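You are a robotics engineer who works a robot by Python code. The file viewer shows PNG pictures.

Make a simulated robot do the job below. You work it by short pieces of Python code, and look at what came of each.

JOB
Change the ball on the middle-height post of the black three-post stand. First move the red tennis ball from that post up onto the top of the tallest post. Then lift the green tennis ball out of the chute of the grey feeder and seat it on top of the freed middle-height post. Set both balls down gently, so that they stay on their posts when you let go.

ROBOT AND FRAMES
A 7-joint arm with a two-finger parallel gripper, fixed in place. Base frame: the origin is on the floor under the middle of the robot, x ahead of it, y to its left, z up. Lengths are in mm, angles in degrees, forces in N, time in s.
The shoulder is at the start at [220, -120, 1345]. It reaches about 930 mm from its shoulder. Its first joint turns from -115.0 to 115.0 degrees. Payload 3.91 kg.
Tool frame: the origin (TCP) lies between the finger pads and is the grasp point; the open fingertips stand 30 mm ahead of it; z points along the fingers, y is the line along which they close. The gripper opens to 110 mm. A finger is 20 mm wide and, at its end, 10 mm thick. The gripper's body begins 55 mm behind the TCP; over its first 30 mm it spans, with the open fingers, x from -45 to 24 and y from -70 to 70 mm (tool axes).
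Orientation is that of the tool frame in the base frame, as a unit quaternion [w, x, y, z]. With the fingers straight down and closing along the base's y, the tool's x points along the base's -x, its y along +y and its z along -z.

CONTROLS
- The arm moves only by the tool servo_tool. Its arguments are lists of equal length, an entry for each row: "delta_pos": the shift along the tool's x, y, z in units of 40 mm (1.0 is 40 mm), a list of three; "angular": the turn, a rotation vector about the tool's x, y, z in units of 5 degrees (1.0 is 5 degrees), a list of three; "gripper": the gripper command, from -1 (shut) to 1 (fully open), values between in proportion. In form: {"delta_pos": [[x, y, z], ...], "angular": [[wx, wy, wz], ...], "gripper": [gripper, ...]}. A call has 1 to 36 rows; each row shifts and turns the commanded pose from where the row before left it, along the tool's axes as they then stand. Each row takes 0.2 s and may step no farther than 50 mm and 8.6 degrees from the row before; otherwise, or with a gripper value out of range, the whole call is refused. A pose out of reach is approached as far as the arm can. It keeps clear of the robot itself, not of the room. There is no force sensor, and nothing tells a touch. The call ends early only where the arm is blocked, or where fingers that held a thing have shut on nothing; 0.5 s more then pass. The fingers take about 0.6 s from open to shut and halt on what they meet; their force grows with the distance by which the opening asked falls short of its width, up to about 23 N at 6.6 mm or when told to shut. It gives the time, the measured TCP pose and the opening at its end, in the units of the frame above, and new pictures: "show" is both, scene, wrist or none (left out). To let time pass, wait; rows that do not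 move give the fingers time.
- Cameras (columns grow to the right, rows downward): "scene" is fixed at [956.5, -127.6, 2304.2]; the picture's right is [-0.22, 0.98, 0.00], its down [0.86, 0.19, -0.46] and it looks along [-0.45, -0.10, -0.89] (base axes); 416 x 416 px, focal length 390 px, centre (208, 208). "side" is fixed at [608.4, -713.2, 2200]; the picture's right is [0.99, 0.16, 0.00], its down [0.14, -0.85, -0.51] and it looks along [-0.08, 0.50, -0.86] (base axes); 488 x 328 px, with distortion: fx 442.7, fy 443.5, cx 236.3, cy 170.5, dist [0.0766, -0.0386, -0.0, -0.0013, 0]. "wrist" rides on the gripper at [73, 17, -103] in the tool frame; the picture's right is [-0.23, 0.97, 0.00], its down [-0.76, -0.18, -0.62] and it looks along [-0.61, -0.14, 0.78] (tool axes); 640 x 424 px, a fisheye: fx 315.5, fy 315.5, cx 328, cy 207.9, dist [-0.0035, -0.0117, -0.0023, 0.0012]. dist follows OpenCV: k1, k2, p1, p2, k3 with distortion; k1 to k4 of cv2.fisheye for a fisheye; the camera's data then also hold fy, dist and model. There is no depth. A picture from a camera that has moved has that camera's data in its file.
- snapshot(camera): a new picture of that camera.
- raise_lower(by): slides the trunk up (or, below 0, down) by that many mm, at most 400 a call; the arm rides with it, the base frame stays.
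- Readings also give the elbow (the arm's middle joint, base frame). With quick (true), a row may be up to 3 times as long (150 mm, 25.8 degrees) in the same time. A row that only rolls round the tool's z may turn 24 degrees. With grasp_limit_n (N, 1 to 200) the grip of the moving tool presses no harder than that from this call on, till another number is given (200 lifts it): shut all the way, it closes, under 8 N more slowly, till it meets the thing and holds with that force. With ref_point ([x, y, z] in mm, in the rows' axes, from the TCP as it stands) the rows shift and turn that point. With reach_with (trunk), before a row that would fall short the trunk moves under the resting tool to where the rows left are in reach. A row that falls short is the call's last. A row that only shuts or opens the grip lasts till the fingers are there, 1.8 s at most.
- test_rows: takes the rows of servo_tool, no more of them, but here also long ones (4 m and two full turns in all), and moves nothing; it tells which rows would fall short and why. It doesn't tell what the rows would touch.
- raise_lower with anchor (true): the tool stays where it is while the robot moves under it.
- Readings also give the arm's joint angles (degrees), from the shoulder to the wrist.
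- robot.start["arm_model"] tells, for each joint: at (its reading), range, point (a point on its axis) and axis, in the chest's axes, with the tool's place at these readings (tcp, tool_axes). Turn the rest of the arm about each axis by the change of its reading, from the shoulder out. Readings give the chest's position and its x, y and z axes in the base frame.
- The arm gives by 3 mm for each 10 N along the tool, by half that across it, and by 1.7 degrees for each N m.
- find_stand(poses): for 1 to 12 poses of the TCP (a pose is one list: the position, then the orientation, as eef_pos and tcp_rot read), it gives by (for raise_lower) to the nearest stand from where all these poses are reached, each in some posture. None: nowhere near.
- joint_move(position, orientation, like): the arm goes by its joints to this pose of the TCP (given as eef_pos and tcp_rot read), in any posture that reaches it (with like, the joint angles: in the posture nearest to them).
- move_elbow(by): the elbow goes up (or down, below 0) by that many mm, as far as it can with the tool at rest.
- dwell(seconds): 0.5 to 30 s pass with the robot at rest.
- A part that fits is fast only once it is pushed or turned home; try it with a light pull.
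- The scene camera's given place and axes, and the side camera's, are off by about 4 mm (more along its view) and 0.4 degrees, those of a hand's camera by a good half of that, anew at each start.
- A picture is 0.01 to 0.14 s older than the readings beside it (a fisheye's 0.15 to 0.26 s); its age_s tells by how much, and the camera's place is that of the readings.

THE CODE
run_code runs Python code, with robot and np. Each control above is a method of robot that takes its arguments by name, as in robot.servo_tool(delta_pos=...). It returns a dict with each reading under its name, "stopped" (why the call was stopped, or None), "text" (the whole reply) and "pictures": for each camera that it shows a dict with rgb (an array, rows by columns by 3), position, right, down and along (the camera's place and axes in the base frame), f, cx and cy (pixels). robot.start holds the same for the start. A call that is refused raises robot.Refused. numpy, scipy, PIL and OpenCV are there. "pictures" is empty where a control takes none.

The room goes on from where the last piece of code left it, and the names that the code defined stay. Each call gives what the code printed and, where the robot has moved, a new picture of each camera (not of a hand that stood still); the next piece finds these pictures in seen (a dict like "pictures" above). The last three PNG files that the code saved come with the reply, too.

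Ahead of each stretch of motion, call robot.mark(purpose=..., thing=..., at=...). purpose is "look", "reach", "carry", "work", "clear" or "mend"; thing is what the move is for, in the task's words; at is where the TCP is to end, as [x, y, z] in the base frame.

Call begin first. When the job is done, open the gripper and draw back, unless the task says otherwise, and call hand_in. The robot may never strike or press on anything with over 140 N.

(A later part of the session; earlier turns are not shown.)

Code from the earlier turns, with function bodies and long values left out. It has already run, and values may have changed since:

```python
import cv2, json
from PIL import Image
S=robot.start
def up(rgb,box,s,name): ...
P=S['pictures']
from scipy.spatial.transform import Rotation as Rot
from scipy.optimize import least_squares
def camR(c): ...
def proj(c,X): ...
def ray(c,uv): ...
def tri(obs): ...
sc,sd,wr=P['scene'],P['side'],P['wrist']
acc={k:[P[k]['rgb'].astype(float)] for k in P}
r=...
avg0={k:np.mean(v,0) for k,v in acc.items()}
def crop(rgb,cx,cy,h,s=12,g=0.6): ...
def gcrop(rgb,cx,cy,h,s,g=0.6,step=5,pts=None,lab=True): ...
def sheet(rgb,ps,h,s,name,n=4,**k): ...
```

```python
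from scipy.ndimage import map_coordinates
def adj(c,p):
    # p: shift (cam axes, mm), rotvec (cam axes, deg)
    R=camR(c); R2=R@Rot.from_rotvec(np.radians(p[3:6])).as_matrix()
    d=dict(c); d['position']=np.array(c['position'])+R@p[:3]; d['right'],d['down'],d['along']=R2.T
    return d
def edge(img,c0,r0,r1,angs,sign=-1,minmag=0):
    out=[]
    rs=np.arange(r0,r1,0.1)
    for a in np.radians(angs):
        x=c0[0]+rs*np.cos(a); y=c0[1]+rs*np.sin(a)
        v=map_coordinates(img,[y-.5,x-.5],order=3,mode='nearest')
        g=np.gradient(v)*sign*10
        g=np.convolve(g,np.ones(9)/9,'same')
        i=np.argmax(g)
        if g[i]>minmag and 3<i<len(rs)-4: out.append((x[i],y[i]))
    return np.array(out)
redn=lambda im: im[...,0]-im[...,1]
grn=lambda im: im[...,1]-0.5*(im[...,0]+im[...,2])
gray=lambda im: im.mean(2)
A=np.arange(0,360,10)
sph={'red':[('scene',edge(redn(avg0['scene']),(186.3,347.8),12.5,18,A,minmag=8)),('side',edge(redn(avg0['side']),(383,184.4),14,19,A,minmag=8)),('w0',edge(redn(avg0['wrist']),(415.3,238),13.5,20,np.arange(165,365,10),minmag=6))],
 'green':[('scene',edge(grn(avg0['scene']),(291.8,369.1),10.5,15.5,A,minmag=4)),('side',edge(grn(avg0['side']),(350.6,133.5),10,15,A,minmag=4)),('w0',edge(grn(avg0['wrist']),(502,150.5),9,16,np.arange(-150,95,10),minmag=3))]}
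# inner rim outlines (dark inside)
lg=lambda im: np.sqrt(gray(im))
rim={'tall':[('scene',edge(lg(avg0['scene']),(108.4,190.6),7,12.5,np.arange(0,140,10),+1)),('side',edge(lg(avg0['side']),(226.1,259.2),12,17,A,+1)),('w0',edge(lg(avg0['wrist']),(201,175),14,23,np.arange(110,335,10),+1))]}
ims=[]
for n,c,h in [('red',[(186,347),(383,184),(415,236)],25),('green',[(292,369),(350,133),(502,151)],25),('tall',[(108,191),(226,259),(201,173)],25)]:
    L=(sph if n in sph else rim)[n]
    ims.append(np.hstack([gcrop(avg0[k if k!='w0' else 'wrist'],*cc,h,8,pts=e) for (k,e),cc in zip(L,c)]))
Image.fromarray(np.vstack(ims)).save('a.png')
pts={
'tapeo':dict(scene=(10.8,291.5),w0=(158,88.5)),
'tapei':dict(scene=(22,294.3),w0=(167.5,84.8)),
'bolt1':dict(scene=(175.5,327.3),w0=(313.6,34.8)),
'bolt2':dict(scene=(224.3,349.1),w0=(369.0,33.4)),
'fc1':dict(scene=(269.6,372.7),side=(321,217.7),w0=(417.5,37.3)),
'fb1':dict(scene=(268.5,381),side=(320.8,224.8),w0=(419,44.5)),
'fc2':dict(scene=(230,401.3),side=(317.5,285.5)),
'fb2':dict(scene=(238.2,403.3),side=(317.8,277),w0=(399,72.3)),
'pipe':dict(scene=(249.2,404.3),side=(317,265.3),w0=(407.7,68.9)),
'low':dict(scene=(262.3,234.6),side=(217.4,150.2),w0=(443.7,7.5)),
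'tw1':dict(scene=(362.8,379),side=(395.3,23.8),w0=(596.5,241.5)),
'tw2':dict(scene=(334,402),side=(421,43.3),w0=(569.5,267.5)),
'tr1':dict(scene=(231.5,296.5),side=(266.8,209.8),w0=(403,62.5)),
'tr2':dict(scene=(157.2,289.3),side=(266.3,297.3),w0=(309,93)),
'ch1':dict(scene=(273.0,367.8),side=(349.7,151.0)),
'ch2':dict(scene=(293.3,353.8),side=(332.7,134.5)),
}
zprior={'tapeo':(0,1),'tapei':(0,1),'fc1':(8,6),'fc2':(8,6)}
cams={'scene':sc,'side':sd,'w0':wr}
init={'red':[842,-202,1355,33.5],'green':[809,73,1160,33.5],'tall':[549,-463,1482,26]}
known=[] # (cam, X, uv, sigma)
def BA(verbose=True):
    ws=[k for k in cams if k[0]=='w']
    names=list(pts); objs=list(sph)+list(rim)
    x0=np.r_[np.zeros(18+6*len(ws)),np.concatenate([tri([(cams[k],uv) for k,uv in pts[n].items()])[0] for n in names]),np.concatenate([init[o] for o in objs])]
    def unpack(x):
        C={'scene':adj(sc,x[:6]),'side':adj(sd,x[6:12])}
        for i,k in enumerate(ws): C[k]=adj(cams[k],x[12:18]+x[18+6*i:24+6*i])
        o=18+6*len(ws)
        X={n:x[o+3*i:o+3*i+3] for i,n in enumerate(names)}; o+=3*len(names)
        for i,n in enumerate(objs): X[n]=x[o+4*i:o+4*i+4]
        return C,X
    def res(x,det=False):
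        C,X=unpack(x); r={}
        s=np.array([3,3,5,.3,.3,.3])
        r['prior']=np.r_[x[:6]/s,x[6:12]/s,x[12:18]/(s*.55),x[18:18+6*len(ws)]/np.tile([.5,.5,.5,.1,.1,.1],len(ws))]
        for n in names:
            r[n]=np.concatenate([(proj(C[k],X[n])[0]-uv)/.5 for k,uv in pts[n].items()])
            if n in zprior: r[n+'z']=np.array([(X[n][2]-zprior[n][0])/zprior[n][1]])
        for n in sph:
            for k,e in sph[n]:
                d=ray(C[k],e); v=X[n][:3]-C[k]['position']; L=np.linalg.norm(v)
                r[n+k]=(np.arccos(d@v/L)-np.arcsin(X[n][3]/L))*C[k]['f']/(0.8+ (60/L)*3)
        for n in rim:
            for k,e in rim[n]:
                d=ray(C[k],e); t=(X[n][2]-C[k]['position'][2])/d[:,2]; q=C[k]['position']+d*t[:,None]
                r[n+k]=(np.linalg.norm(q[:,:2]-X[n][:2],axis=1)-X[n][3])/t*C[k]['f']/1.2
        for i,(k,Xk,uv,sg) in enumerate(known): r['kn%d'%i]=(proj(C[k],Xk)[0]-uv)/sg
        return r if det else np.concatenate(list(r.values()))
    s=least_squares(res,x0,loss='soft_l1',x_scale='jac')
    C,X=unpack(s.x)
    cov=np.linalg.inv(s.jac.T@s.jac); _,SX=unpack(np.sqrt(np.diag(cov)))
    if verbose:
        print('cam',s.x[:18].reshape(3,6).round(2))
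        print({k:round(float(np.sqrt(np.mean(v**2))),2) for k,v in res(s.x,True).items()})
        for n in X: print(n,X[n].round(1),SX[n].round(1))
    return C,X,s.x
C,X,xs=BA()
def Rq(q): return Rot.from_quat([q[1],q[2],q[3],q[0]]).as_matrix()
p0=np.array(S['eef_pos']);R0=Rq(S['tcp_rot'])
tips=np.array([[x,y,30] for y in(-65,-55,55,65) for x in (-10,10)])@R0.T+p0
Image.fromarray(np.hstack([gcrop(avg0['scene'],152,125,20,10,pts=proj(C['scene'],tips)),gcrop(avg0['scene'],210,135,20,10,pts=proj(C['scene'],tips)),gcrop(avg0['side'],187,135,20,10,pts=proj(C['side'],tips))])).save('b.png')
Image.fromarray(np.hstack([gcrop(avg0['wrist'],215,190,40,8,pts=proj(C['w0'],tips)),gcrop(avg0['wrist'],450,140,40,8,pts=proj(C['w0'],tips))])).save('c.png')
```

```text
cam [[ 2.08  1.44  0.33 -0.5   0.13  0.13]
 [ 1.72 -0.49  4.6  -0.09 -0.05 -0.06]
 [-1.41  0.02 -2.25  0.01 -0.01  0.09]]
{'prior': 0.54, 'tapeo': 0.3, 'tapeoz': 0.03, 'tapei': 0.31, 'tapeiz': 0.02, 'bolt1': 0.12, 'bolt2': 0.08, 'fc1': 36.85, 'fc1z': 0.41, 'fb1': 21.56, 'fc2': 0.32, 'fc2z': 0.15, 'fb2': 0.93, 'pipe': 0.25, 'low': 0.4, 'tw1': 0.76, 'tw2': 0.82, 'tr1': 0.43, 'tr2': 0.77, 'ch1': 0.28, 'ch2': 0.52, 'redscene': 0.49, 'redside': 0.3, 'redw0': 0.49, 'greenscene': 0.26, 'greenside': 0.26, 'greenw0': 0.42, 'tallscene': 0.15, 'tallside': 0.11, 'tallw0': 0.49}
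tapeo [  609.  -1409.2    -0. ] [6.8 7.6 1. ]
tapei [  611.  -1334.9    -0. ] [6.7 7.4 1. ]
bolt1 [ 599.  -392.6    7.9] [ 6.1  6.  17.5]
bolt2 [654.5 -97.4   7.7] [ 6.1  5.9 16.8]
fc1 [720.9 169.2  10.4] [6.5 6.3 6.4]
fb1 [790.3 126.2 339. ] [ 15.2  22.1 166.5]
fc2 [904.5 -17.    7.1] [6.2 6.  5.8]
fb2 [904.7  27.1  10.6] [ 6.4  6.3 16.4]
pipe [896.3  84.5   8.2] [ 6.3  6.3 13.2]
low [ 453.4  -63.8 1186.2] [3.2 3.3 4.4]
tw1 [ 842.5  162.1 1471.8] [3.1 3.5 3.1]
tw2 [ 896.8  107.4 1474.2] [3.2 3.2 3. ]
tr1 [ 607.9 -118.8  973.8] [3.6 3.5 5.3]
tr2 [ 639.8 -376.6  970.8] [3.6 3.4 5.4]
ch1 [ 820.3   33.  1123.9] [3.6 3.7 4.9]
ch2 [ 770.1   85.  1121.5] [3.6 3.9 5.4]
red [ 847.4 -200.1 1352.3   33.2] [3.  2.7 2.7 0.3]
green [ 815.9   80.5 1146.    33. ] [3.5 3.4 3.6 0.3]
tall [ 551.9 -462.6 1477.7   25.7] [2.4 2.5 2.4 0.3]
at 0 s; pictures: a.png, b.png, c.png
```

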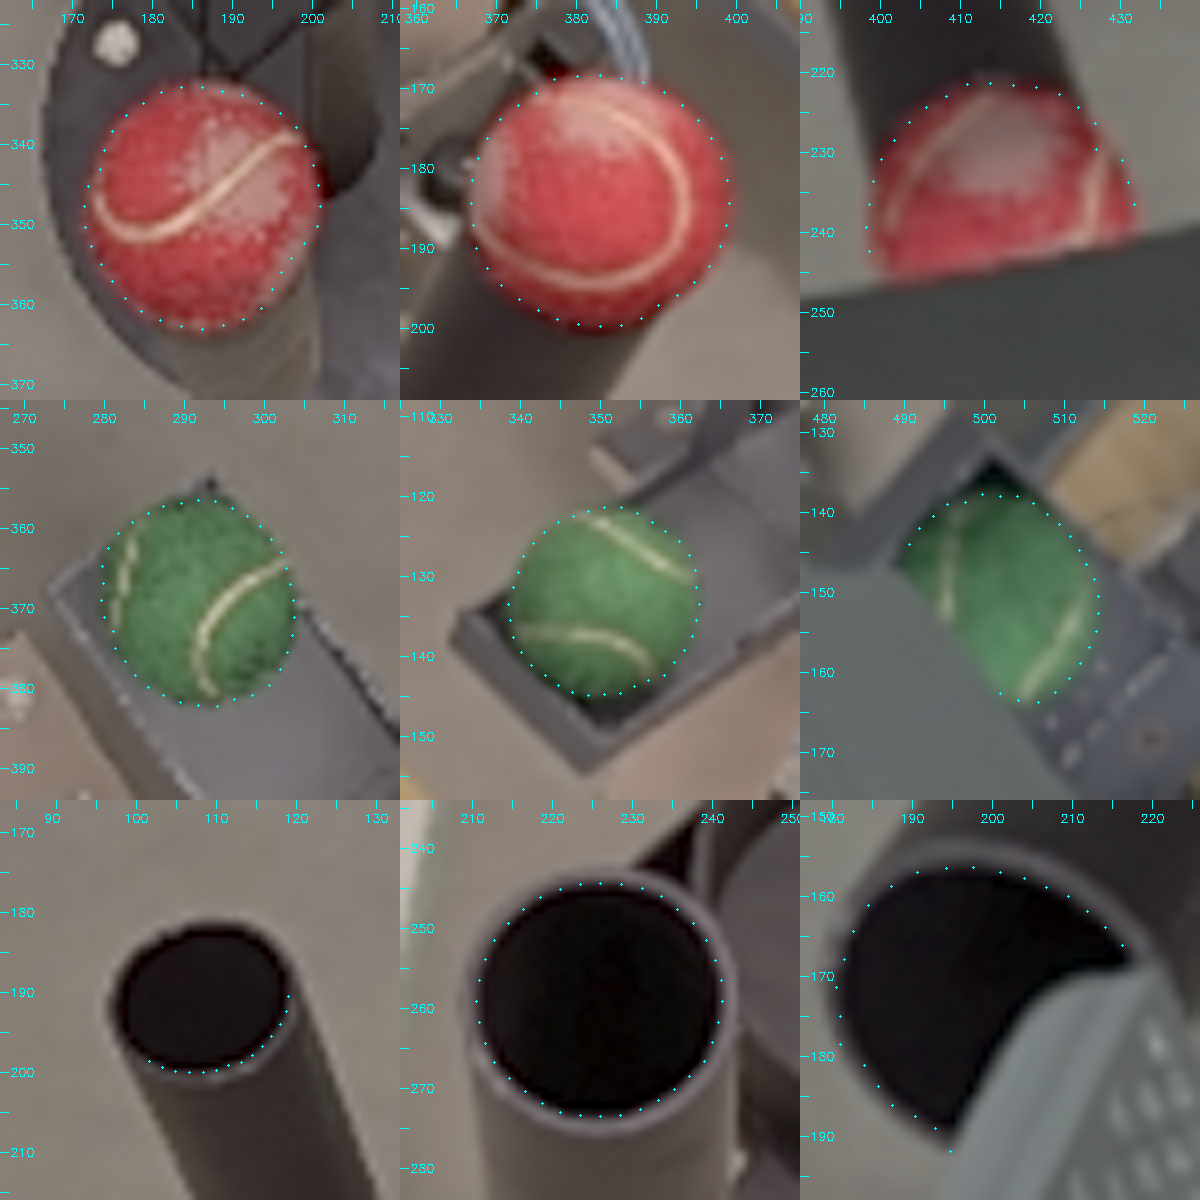

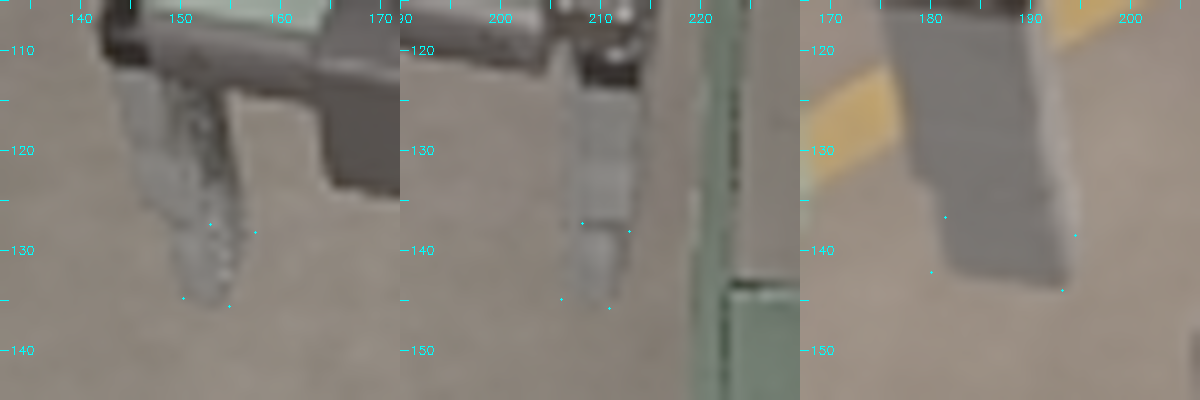

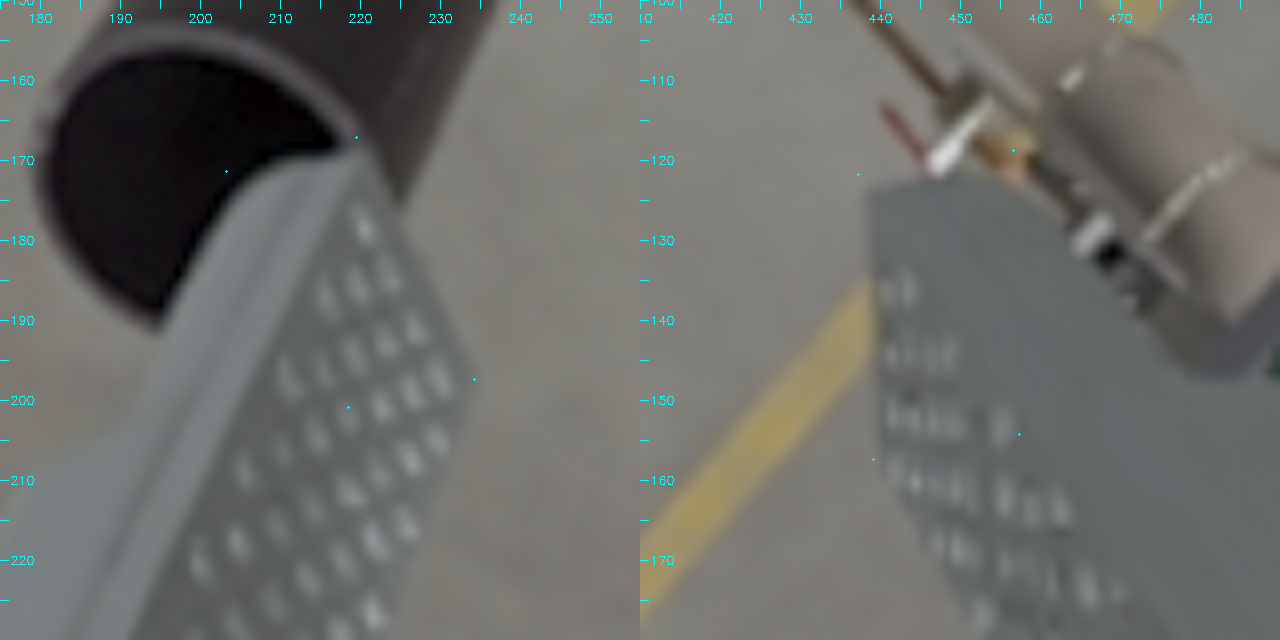

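```python
del pts['fc1']['side'], pts['fb1']['side']
T=lambda v: p0+R0@np.array(v,float)
known+= [('w0',T([10,-55,30]),(220.3,168.5),1.5),('w0',T([-10,-55,30]),(234.3,197.5),1.5),('w0',T([10,55,30]),(438.2,123.3),1.5),('w0',T([-10,55,30]),(440,158.5),1.5),
 ('side',T([10,-65,30]),(181,142.3),1),('side',T([-10,-65,30]),(194,144.2),1),('scene',T([-10,-55,30]),(154.7,135.8),1),('scene',T([-10,55,30]),(206.7,145),1)]
C,X,xs=BA()
def Rtool(yaw,tilt):
    Rd=np.diag([-1.,1,-1])
    return Rot.from_euler('z',yaw,degrees=True).as_matrix()@Rot.from_euler('y',-tilt,degrees=True).as_matrix()@Rd
print(Rtool(0,15))
def bez(ctrl,n=400):
    from math import comb
    c=np.array(ctrl,float);k=len(c)-1;t=np.linspace(0,1,n)[:,None]
    return sum(comb(k,i)*t**i*(1-t)**(k-i)*c[i] for i in range(k+1))
def plan(curve,Ra,Rb,ga,gb=None,vmax=42,acc=12,dec=9,rot=(0,1),n=None):
    s=np.r_[0,np.cumsum(np.linalg.norm(np.diff(curve,axis=0),axis=1))];L=s[-1]
    ss=np.linspace(0,L,2001); sm=(ss[1:]+ss[:-1])/2
    v=np.minimum(vmax,np.minimum(np.sqrt(2*acc*sm),np.sqrt(2*dec*(L-sm))))
    t=np.r_[0,np.cumsum(np.diff(ss)/v)]
    n=n or int(np.ceil(t[-1])); si=np.interp(np.linspace(0,t[-1],n+1),t,ss)
    Ps=np.c_[[np.interp(si,s,curve[:,j]) for j in range(3)]].T
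    u=np.clip((np.linspace(0,1,n+1)-rot[0])/(rot[1]-rot[0]),0,1);u=u*u*(3-2*u)
    rv=Rot.from_matrix(Ra.T@Rb).as_rotvec()
    Rs=[Ra@Rot.from_rotvec(rv*a).as_matrix() for a in u]
    gb=ga if gb is None else gb
    return [(Ps[i],Rs[i],ga+(gb-ga)*u[i]) for i in range(1,n+1)]
def rows(p,R,poses):
    dp,an,g=[],[],[]
    for q,Q,gr in poses:
        dp.append((R.T@(q-p)/40).tolist());an.append((np.degrees(Rot.from_matrix(R.T@Q).as_rotvec())/5).tolist());g.append(float(gr));p,R=q,Q
    return dict(delta_pos=dp,angular=an,gripper=g)
def show(r):
    print({k:r[k] for k in ['stopped','t','eef_pos','tcp_rot','gripper_width','joint angles','elbow','chest position']})
Rr=Rtool(0,15)
red=X['red'][:3]; gr=red-14*Rr[:,2]; pre=gr-65*Rr[:,2]
cur=bez([p0,p0+[150,40,-30],pre-90*Rr[:,2],pre])
pl=plan(cur,R0,Rr,1,rot=(0,.85))
print(len(pl),pre,gr)
print(robot.test_rows(**rows(p0,R0,pl+[(gr,Rr,1)]))['text'])
```

```text
cam [[ 2.58  1.29  2.06 -0.44  0.08  0.1 ]
 [ 0.28  0.31  7.07 -0.04 -0.03 -0.06]
 [-1.55 -0.28 -2.45  0.05 -0.04  0.05]]
{'prior': 0.56, 'tapeo': 0.27, 'tapeoz': 0.02, 'tapei': 0.23, 'tapeiz': 0.02, 'bolt1': 0.1, 'bolt2': 0.11, 'fc1': 0.15, 'fc1z': 0.13, 'fb1': 0.27, 'fc2': 0.39, 'fc2z': 0.25, 'fb2': 0.61, 'pipe': 0.29, 'low': 0.32, 'tw1': 0.73, 'tw2': 0.81, 'tr1': 0.6, 'tr2': 0.59, 'ch1': 0.27, 'ch2': 0.5, 'redscene': 0.5, 'redside': 0.31, 'redw0': 0.5, 'greenscene': 0.25, 'greenside': 0.22, 'greenw0': 0.4, 'tallscene': 0.11, 'tallside': 0.11, 'tallw0': 0.51, 'kn0': 0.25, 'kn1': 0.42, 'kn2': 0.27, 'kn3': 0.19, 'kn4': 0.3, 'kn5': 0.31, 'kn6': 0.23, 'kn7': 0.39}
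tapeo [  607.  -1410.8    -0. ] [5.4 5.9 1. ]
tapei [  609.  -1336.6    -0. ] [5.2 5.7 1. ]
bolt1 [ 596.5 -393.9   10.1] [ 4.4  4.4 16.9]
bolt2 [651.8 -99.    9.9] [ 4.4  4.4 16. ]
fc1 [716.5 166.3   7.2] [4.6 4.6 5.7]
fb1 [759.1 167.1   9.8] [ 4.6  5.3 15.5]
fc2 [902.  -17.2   9.5] [4.7 4.4 5.9]
fb2 [901.7  25.2  18.5] [ 4.7  4.8 13.7]
pipe [893.1  82.5  15.5] [ 4.7  4.9 12.2]
low [ 452.4  -64.8 1187.5] [1.5 1.9 3.5]
tw1 [ 840.7  161.2 1471.6] [2.3 2.6 2.2]
tw2 [ 894.9  106.7 1473.9] [2.4 2.3 2.2]
tr1 [ 606.3 -119.6  975.5] [2.1 2.2 4.8]
tr2 [ 638.3 -376.8  973.3] [2.2 1.9 4.5]
ch1 [ 818.4   32.  1125.6] [2.5 2.6 4.4]
ch2 [ 768.4   83.8 1123.3] [2.5 2.9 4.8]
red [ 845.6 -200.4 1352.6   33.1] [2.  1.3 1.8 0.3]
green [ 814.    79.5 1146.8   32.9] [2.3 2.2 2.8 0.3]
tall [ 550.8 -462.5 1478.2   25.6] [1.  1.1 1.2 0.3]
[[-0.96592583  0.          0.25881905]
 [ 0.          1.          0.        ]
 [-0.25881905  0.         -0.96592583]]
15 [ 825.12418632 -200.4396432  1428.88949911] [ 841.94742425 -200.4396432  1366.1043204 ]
every row is in reach
at 0 s; pictures: scene, wrist, side
```

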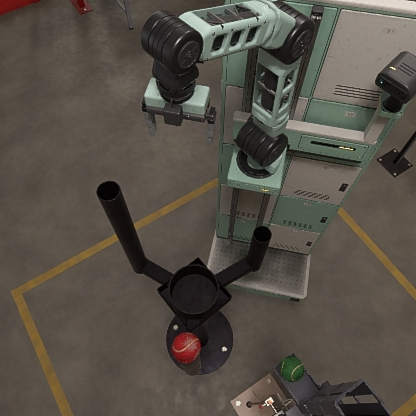

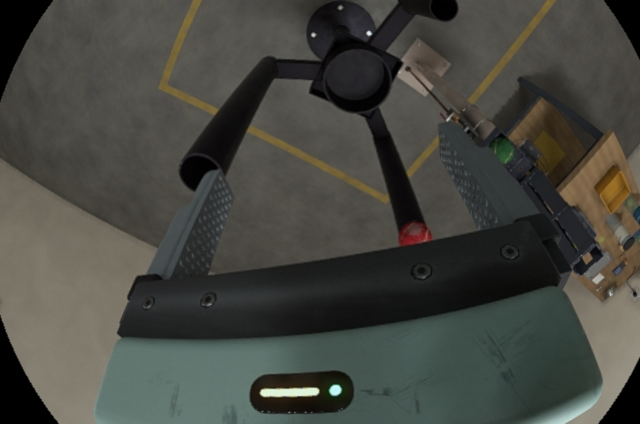

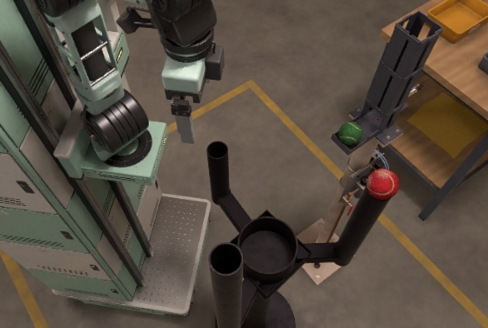

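```python
robot.mark(purpose='reach',thing='red tennis ball',at=gr.round(1).tolist())
r=robot.servo_tool(**rows(p0,R0,pl)); show(r)
def snap(k,n=4):
    L=[robot.snapshot(camera=k)['pictures'][k] for i in range(n)]
    c=dict(L[-1]); c['avg']=np.mean([l['rgb'].astype(float) for l in L],0); return c
w1=snap('wrist'); print(w1['age_s'],w1['position'])
cmd=(pre,Rr)
print(np.array(r['eef_pos'])-pre, np.degrees(Rot.from_matrix(Rr.T@Rq(r['tcp_rot'])).as_rotvec()))
def sphpts(c,Xs,rad,n=36):
    v=Xs-c['position'];L=np.linalg.norm(v);v=v/L;a=np.cross(v,[0,1,0.1]);a/=np.linalg.norm(a);b=np.cross(v,a);t=np.linspace(0,2*np.pi,n,endpoint=False)[:,None]
    th=np.arcsin(rad/L)
    return proj(c,c['position']+100*(v*np.cos(th)+np.sin(th)*(a*np.cos(t)+b*np.sin(t))))
cw=adj(w1,xs[12:18]); e=sphpts(cw,red,33.1); cc=e.mean(0).astype(int)
Image.fromarray(gcrop(w1['avg'],*cc,80,6,pts=e,step=10)).save('a.png')
```

```text
{'stopped': None, 't': 4.1, 'eef_pos': [825.2, -200.1, 1427.8], 'tcp_rot': [0.131, 0.001, 0.991, -0.001], 'gripper_width': 110.0, 'joint angles': [15.2, 29.0, 11.3, 73.4, -4.6, 63.1, -4.5], 'elbow': [433.4, -169.5, 1659.0], 'chest position': [221.5, -0.3, 1344.9]}
0.202 [ 726.5 -183.1 1508.2]
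[ 0.07581368  0.3396432  -1.08949911] [ 0.12861709 -0.06050666  0.09869136]
at 4 s; pictures: scene, wrist, side, a.png
```

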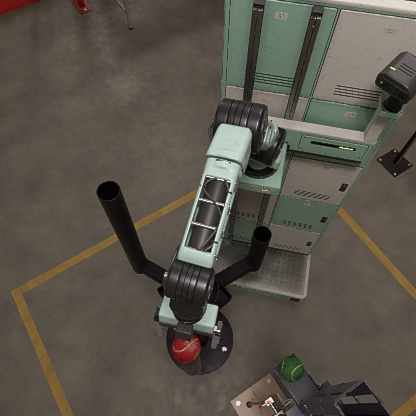

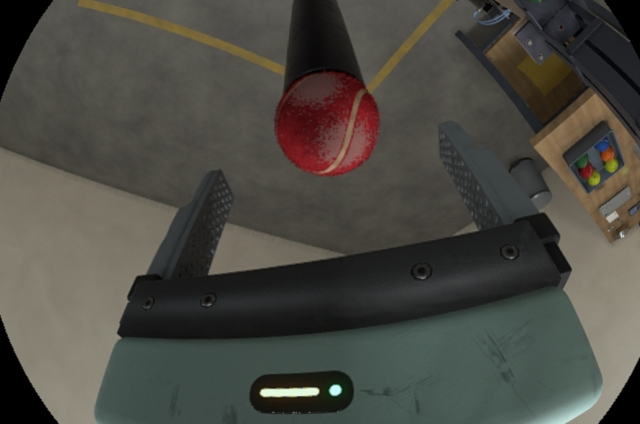

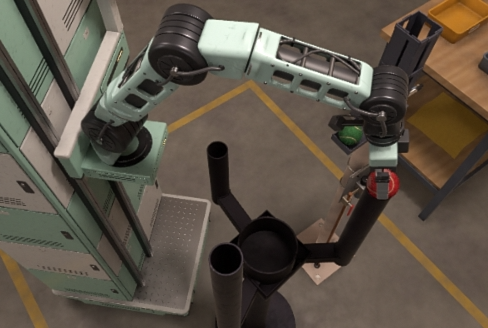

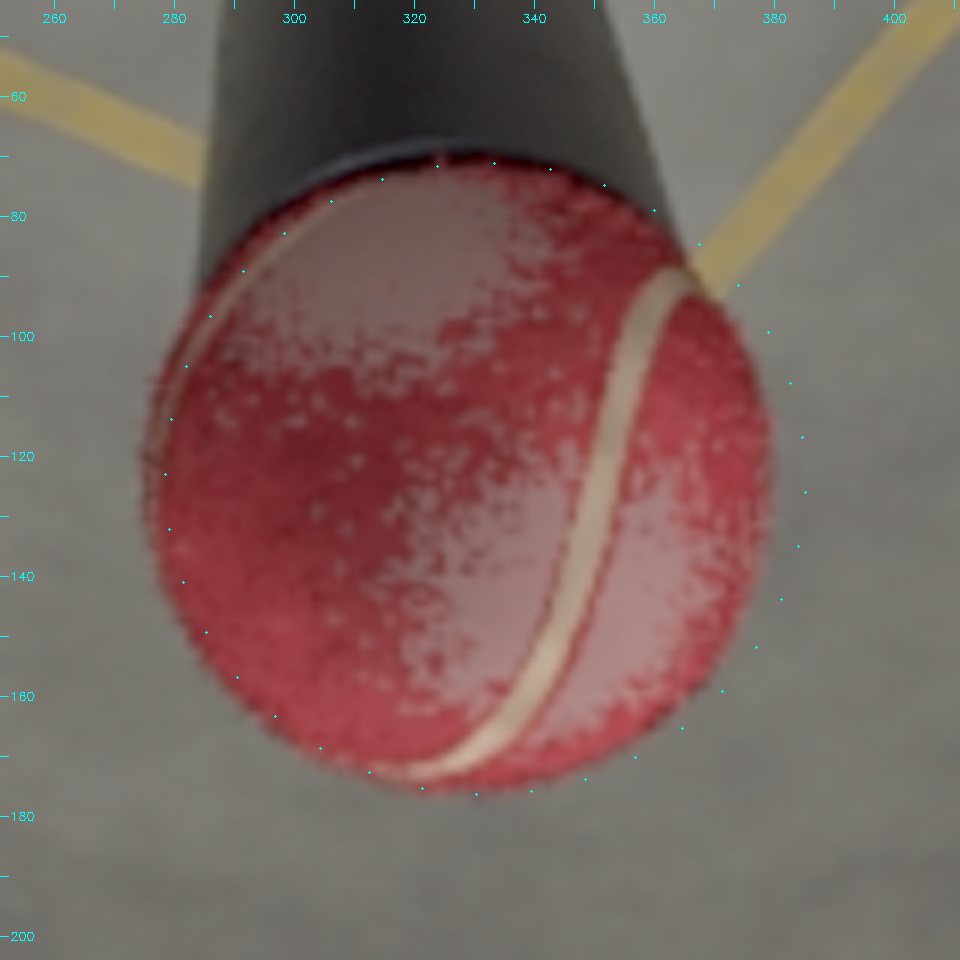

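```python
cams['w1']=w1
e=edge(redn(w1['avg']),(327.3,123.5),50,56,A,minmag=4)
sph['red'].append(('w1',e))
def fitsph(c,e,rad,x0):
    d=ray(c,e)
    def f(x):
        v=x-c['position'];L=np.linalg.norm(v);return (np.arccos(d@v/L)-np.arcsin(rad/L))*c['f']
    s=least_squares(f,x0,loss='soft_l1',f_scale=.5);return s.x,np.sqrt(np.mean(s.fun**2))
for rad in (32.5,33,33.5): print(rad,fitsph(cw,e,rad,red))
C,X,xs=BA()
p1=np.array(r['eef_pos']);R1=Rq(r['tcp_rot'])
s1=snap('scene');d1=snap('side')
tips=np.array([[x,y,30] for y in(-65,-55,55,65) for x in (-10,10)])@R1.T+p1
Image.fromarray(np.hstack([gcrop(s1['avg'],187,340,40,10,pts=proj(C['scene'],tips)),gcrop(d1['avg'],383,180,40,10,pts=proj(C['side'],tips))])).save('b.png')
```

```text
32.5 (array([ 843.53843285, -202.89439664, 1353.78055191]), np.float64(0.4949236072057691))
33 (array([ 845.37640994, -203.18185865, 1351.38707017]), np.float64(0.49492360466787244))
33.5 (array([ 847.21438692, -203.4693206 , 1348.99358837]), np.float64(0.49492360567623833))
cam [[ 2.38  2.25  3.21 -0.37  0.05  0.25]
 [-0.03 -0.28  7.66 -0.13 -0.03  0.08]
 [-0.73 -0.19 -2.46  0.07 -0.15  0.08]]
{'prior': 0.59, 'tapeo': 0.3, 'tapeoz': 0.02, 'tapei': 0.17, 'tapeiz': 0.01, 'bolt1': 0.1, 'bolt2': 0.11, 'fc1': 0.14, 'fc1z': 0.13, 'fb1': 0.26, 'fc2': 0.38, 'fc2z': 0.29, 'fb2': 0.56, 'pipe': 0.32, 'low': 0.28, 'tw1': 0.71, 'tw2': 0.86, 'tr1': 0.59, 'tr2': 0.56, 'ch1': 0.27, 'ch2': 0.49, 'redscene': 0.48, 'redside': 0.34, 'redw0': 0.46, 'redw1': 0.3, 'greenscene': 0.25, 'greenside': 0.23, 'greenw0': 0.4, 'tallscene': 0.12, 'tallside': 0.12, 'tallw0': 0.52, 'kn0': 0.19, 'kn1': 0.47, 'kn2': 0.37, 'kn3': 0.19, 'kn4': 0.37, 'kn5': 0.43, 'kn6': 0.31, 'kn7': 0.27}
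tapeo [  602.7 -1415.7    -0. ] [4.7 5.7 1. ]
tapei [  604.9 -1341.3    -0. ] [4.5 5.4 1. ]
bolt1 [ 594.6 -397.6   10.3] [ 3.6  4.3 16.8]
bolt2 [ 650.5 -103.    10.1] [ 3.6  4.  16. ]
fc1 [715.8 161.9   7.2] [3.7 4.2 5.7]
fb1 [758.3 162.6   9.9] [ 3.7  4.9 15.4]
fc2 [900.6 -21.6   9.7] [3.8 4.1 5.9]
fb2 [900.4  20.6  19.2] [ 3.8  4.4 13.4]
pipe [892.   77.9  16.3] [ 3.7  4.4 12.1]
low [ 452.5  -66.  1187.5] [1.3 1.8 3.4]
tw1 [ 841.1  159.3 1470.6] [1.9 2.1 2.2]
tw2 [ 895.1  104.8 1473. ] [2.1 1.8 2.2]
tr1 [ 606.  -121.5  975.6] [1.7 2.  4.7]
tr2 [ 637.3 -378.5  973.8] [1.7 1.8 4.3]
ch1 [ 818.3   29.7 1125.1] [1.9 2.2 4.3]
ch2 [ 768.4   81.5 1122.8] [2.  2.5 4.7]
red [ 845.1 -202.2 1352.1   32.9] [1.4 0.9 1.5 0.3]
green [ 813.9   77.2 1146.4   32.9] [1.7 1.7 2.7 0.3]
tall [ 550.3 -463.1 1478.4   25.5] [0.8 1.  1.2 0.3]
at 4 s; pictures: b.png
```

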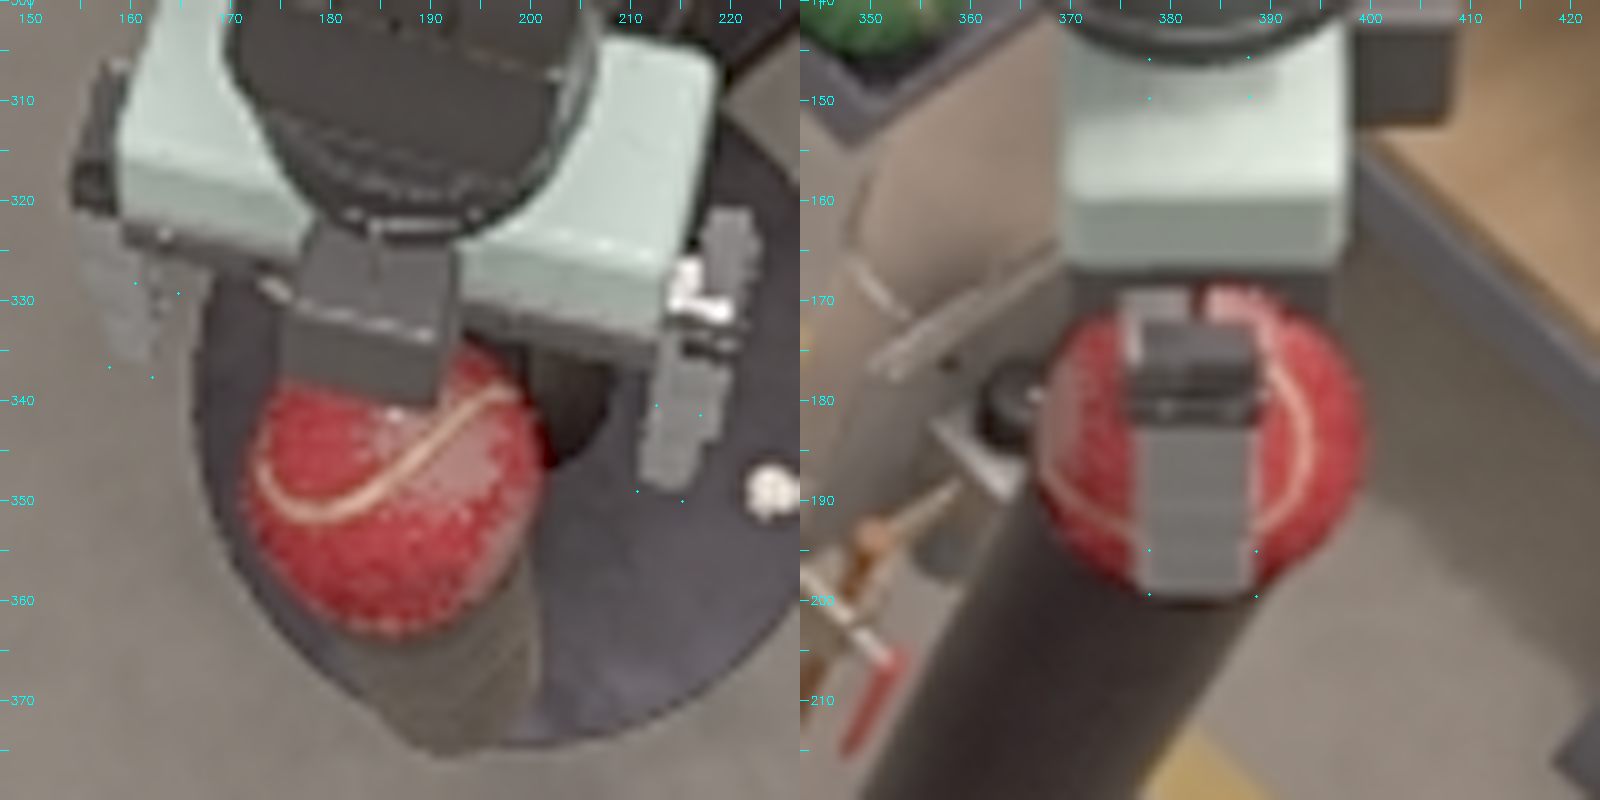

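```python
T1=lambda v: p1+R1@np.array(v,float)
known+=[('side',T1([10,-65,30]),(376.7,199.6),.7),('side',T1([-10,-65,30]),(387.9,199.7),.7),('scene',T1([-10,55,30]),(210.8,348.3),.7),('scene',T1([-10,65,30]),(215.5,349.3),.7),('scene',T1([-10,-55,30]),(162.2,336.8),.7)]
C,X,xs=BA(False)
print({k:X[k].round(1) for k in ['red','green','tall']},xs[:18].round(2))
red=X['red'][:3]; gr=red-15*Rr[:,2]
assert np.linalg.norm(red-[845.5,-202.4,1352])<3
robot.mark(purpose='reach',thing='red tennis ball',at=gr.round(1).tolist())
G=lambda w: w/55-1
pl=plan(bez([p1,gr-30*Rr[:,2],gr]),R1,Rr,1,G(92),vmax=22,dec=6)
r=robot.servo_tool(**rows(p1,R1,pl)); show(r); print(np.array(r['eef_pos'])-gr)
w2=snap('wrist'); cw=adj(w2,xs[12:18]); e=sphpts(cw,red,33); cc=e.mean(0); rr=np.linalg.norm(e-cc,axis=1).mean()
e2=edge(redn(w2['avg']),cc,rr-6,rr+6,np.arange(150,390,8),minmag=4)
b,err=fitsph(cw,e2,33,red); p2=np.array(r['eef_pos']);R2=Rq(r['tcp_rot']); bt=R2.T@(b-p2); print(b,err,bt)
if np.linalg.norm(bt-[0,0,15])<3.5:
    r=robot.servo_tool(delta_pos=[[0,0,0]],angular=[[0,0,0]],gripper=[-1],grasp_limit_n=14); show(r)
```

```text
{'red': array([ 846.4, -201.9, 1351.6,   33.1]), 'green': array([ 815.4,   78.1, 1145.4,   32.9]), 'tall': array([ 550.8, -463.3, 1477.9,   25.6])} [ 2.52  2.66  1.16 -0.4   0.04  0.26  0.05 -0.23  5.93 -0.14  0.    0.05
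 -0.55 -0.1  -2.27  0.02 -0.11  0.08]
{'stopped': None, 't': 5.7, 'eef_pos': [842.2, -201.1, 1365.9], 'tcp_rot': [0.132, 0.001, 0.991, 0.0], 'gripper_width': 93.5, 'joint angles': [14.7, 33.5, 10.7, 76.4, -5.1, 55.4, -4.2], 'elbow': [456.4, -178.6, 1645.7], 'chest position': [221.6, -0.4, 1344.9]}
[-0.34190753  0.84804238 -0.1448422 ]
[ 846.91628711 -202.30290057 1348.1232736 ] 0.7839958370880271 [ 0.09888831 -1.19824124 18.39175833]
at 6 s; pictures: scene, wrist, side
```

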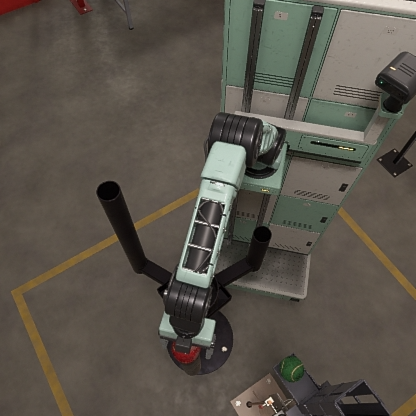

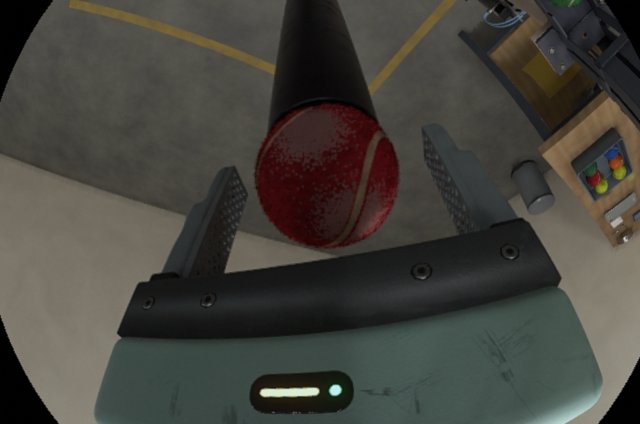

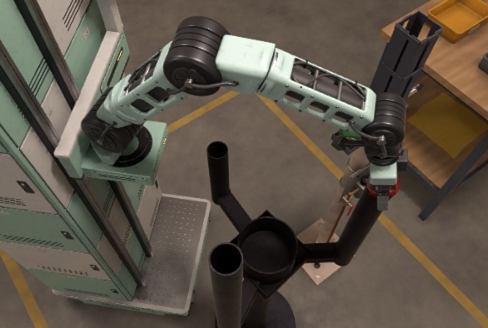

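```python
for rad in (32,32.5,33): print(rad,fitsph(cw,e2,rad,red),fitsph(adj(w1,xs[12:18]),sph['red'][-1][1],rad,red))
r=robot.servo_tool(delta_pos=[[0,0,0]],angular=[[0,0,0]],gripper=[-1],grasp_limit_n=14); show(r)
w3=snap('wrist'); cw3=adj(w3,xs[12:18])
e3=edge(redn(w3['avg']),cc,rr-8,rr+6,np.arange(0,360,6),minmag=3)
b,err=fitsph(cw3,e3,33,red); p3=np.array(r['eef_pos']);R3=Rq(r['tcp_rot']); print(b,err,R3.T@(b-p3))
Image.fromarray(np.hstack([gcrop(w2['avg'],328,176,100,4,pts=e2,step=10),gcrop(w3['avg'],328,176,100,4,pts=e3,step=10)])).save('a.png')
```

```text
32 (array([ 843.69553573, -201.73898341, 1351.13299622]), np.float64(0.7839958398015954)) (array([ 842.20606734, -201.90915318, 1356.32614865]), np.float64(0.4949236059672263))
32.5 (array([ 845.30591137, -202.02094198, 1349.62813506]), np.float64(0.7839958368669747)) (array([ 844.04467294, -202.20011118, 1353.93357227]), np.float64(0.49492360706452554))
33 (array([ 846.91628711, -202.30290057, 1348.1232736 ]), np.float64(0.7839958370880271)) (array([ 845.88327857, -202.49106917, 1351.54099591]), np.float64(0.4949236092120715))
{'stopped': None, 't': 8.0, 'eef_pos': [842.6, -200.6, 1366.3], 'tcp_rot': [0.129, 0.001, 0.992, 0.002], 'gripper_width': 57.6, 'joint angles': [14.7, 33.7, 10.8, 75.9, -4.9, 56.2, -4.3], 'elbow': [458.4, -175.2, 1642.1], 'chest position': [221.6, -0.4, 1344.9]}
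[ 853.12805731 -202.01589573 1345.86220378] 2.887191949237549 [-4.95445238 -1.48674621 22.44529468]
at 8 s; pictures: scene, wrist, side, a.png
```

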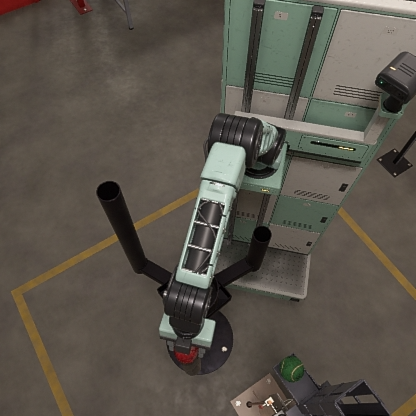

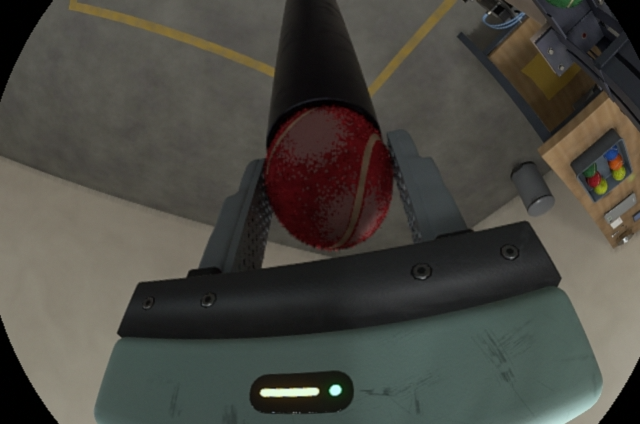

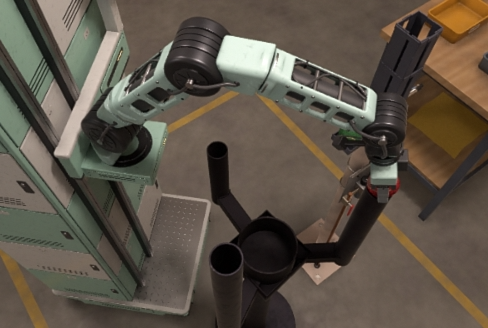

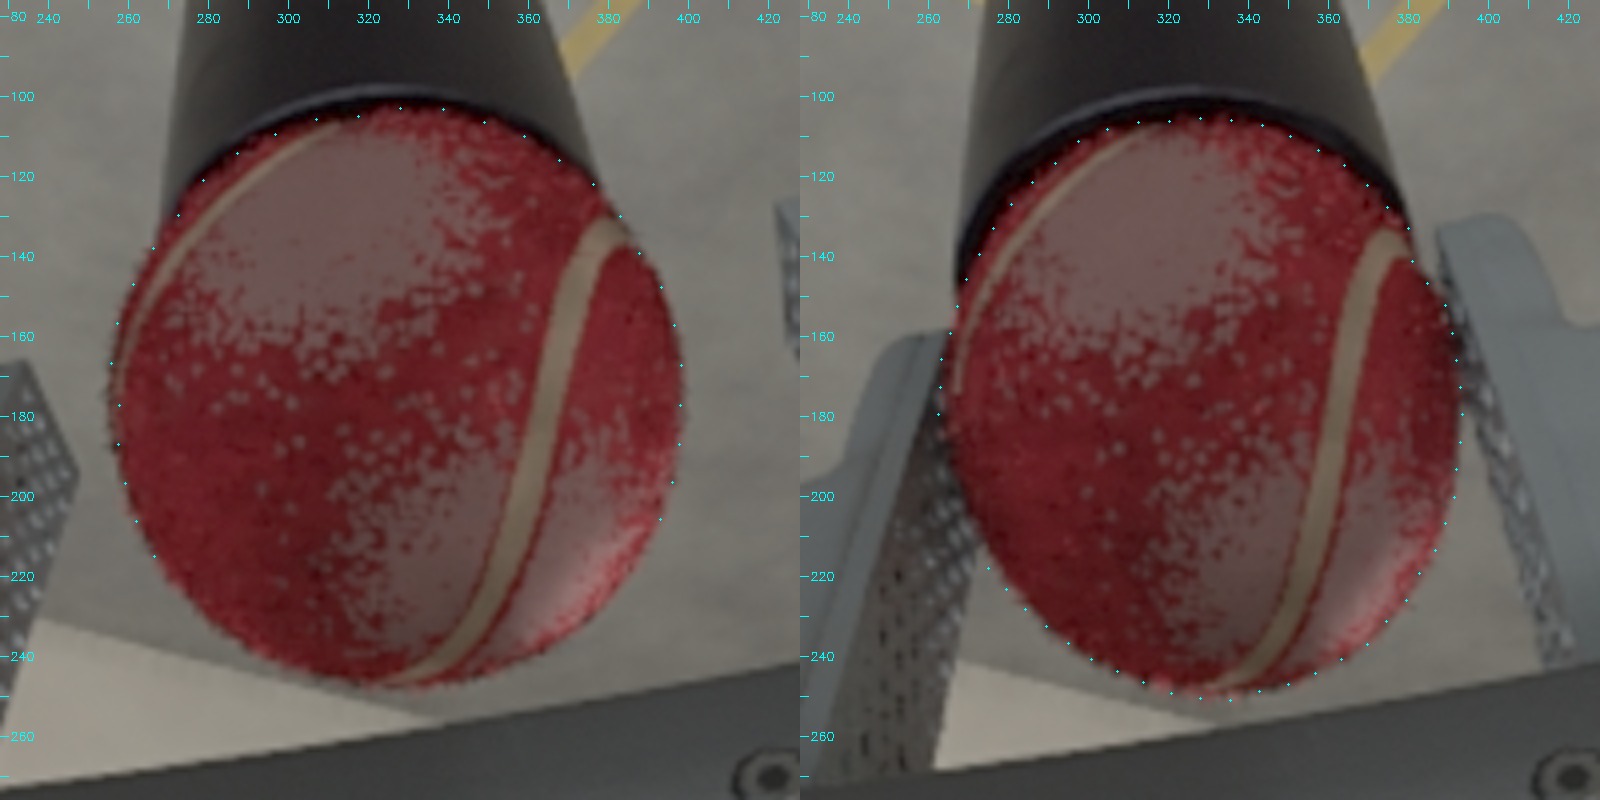

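```python
bt=np.array([0.5,-0.5,17.0])
seatT=X['tall'][:3]+[0,0,21]
tgt=seatT-Rr@bt; above=tgt+[0,0,30]
cur=bez([p3,p3+[0,0,90],p3+[0,0,190],above+[0,0,100],above+[0,0,50],above])
pl=plan(cur,R3,Rr,-1,acc=9,dec=7)
print(len(pl)); print(np.array([q[0] for q in pl]).round(0))
tx=robot.test_rows(**rows(p3,R3,pl))['text']; print(tx)
if tx.startswith('every row'):
    robot.mark(purpose='carry',thing='red tennis ball to the top of the tallest post',at=tgt.round(1).tolist())
    r=robot.servo_tool(**rows(p3,R3,pl)); show(r); print(np.array(r['eef_pos'])-above)
    w4=snap('wrist');s4=snap('scene');d4=snap('side')
    def circ(c,rad,n=36):
        t=np.linspace(0,2*np.pi,n,endpoint=False);return np.c_[c[0]+rad*np.cos(t),c[1]+rad*np.sin(t),np.full(n,c[2])]
    cw=adj(w4,xs[12:18])
    Image.fromarray(gcrop(w4['avg'],328,150,110,5,pts=proj(cw,circ(X['tall'],25.6)),step=10)).save('a.png')
    mid=red-[0,0,21]
    Image.fromarray(np.hstack([gcrop(s4['avg'],187,350,25,12,pts=proj(C['scene'],circ(mid,25.6))),gcrop(d4['avg'],380,188,25,12,pts=proj(C['side'],circ(mid,25.6)))])).save('b.png')
```

```text
18
[[ 843. -201. 1371.]
 [ 842. -201. 1385.]
 [ 841. -202. 1408.]
 [ 834. -209. 1439.]
 [ 817. -223. 1472.]
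 [ 795. -243. 1501.]
 [ 769. -266. 1524.]
 [ 741. -291. 1544.]
 [ 712. -316. 1560.]
 [ 683. -342. 1573.]
 [ 652. -369. 1584.]
 [ 621. -397. 1591.]
 [ 593. -422. 1593.]
 [ 569. -443. 1589.]
 [ 553. -457. 1577.]
 [ 548. -462. 1560.]
 [ 547. -463. 1550.]
 [ 547. -463. 1545.]]
every row is in reach
{'stopped': None, 't': 12.7, 'eef_pos': [544.8, -464.3, 1547.3], 'tcp_rot': [0.131, -0.001, 0.991, -0.001], 'gripper_width': 47.9, 'joint angles': [51.3, 8.9, -0.4, 82.5, 12.0, 79.1, -53.1], 'elbow': [280.6, -195.0, 1716.3], 'chest position': [221.1, -0.7, 1345.0]}
[-2.13296792 -1.46630927  1.84487656]
at 13 s; pictures: scene, wrist, side, a.png, b.png
```

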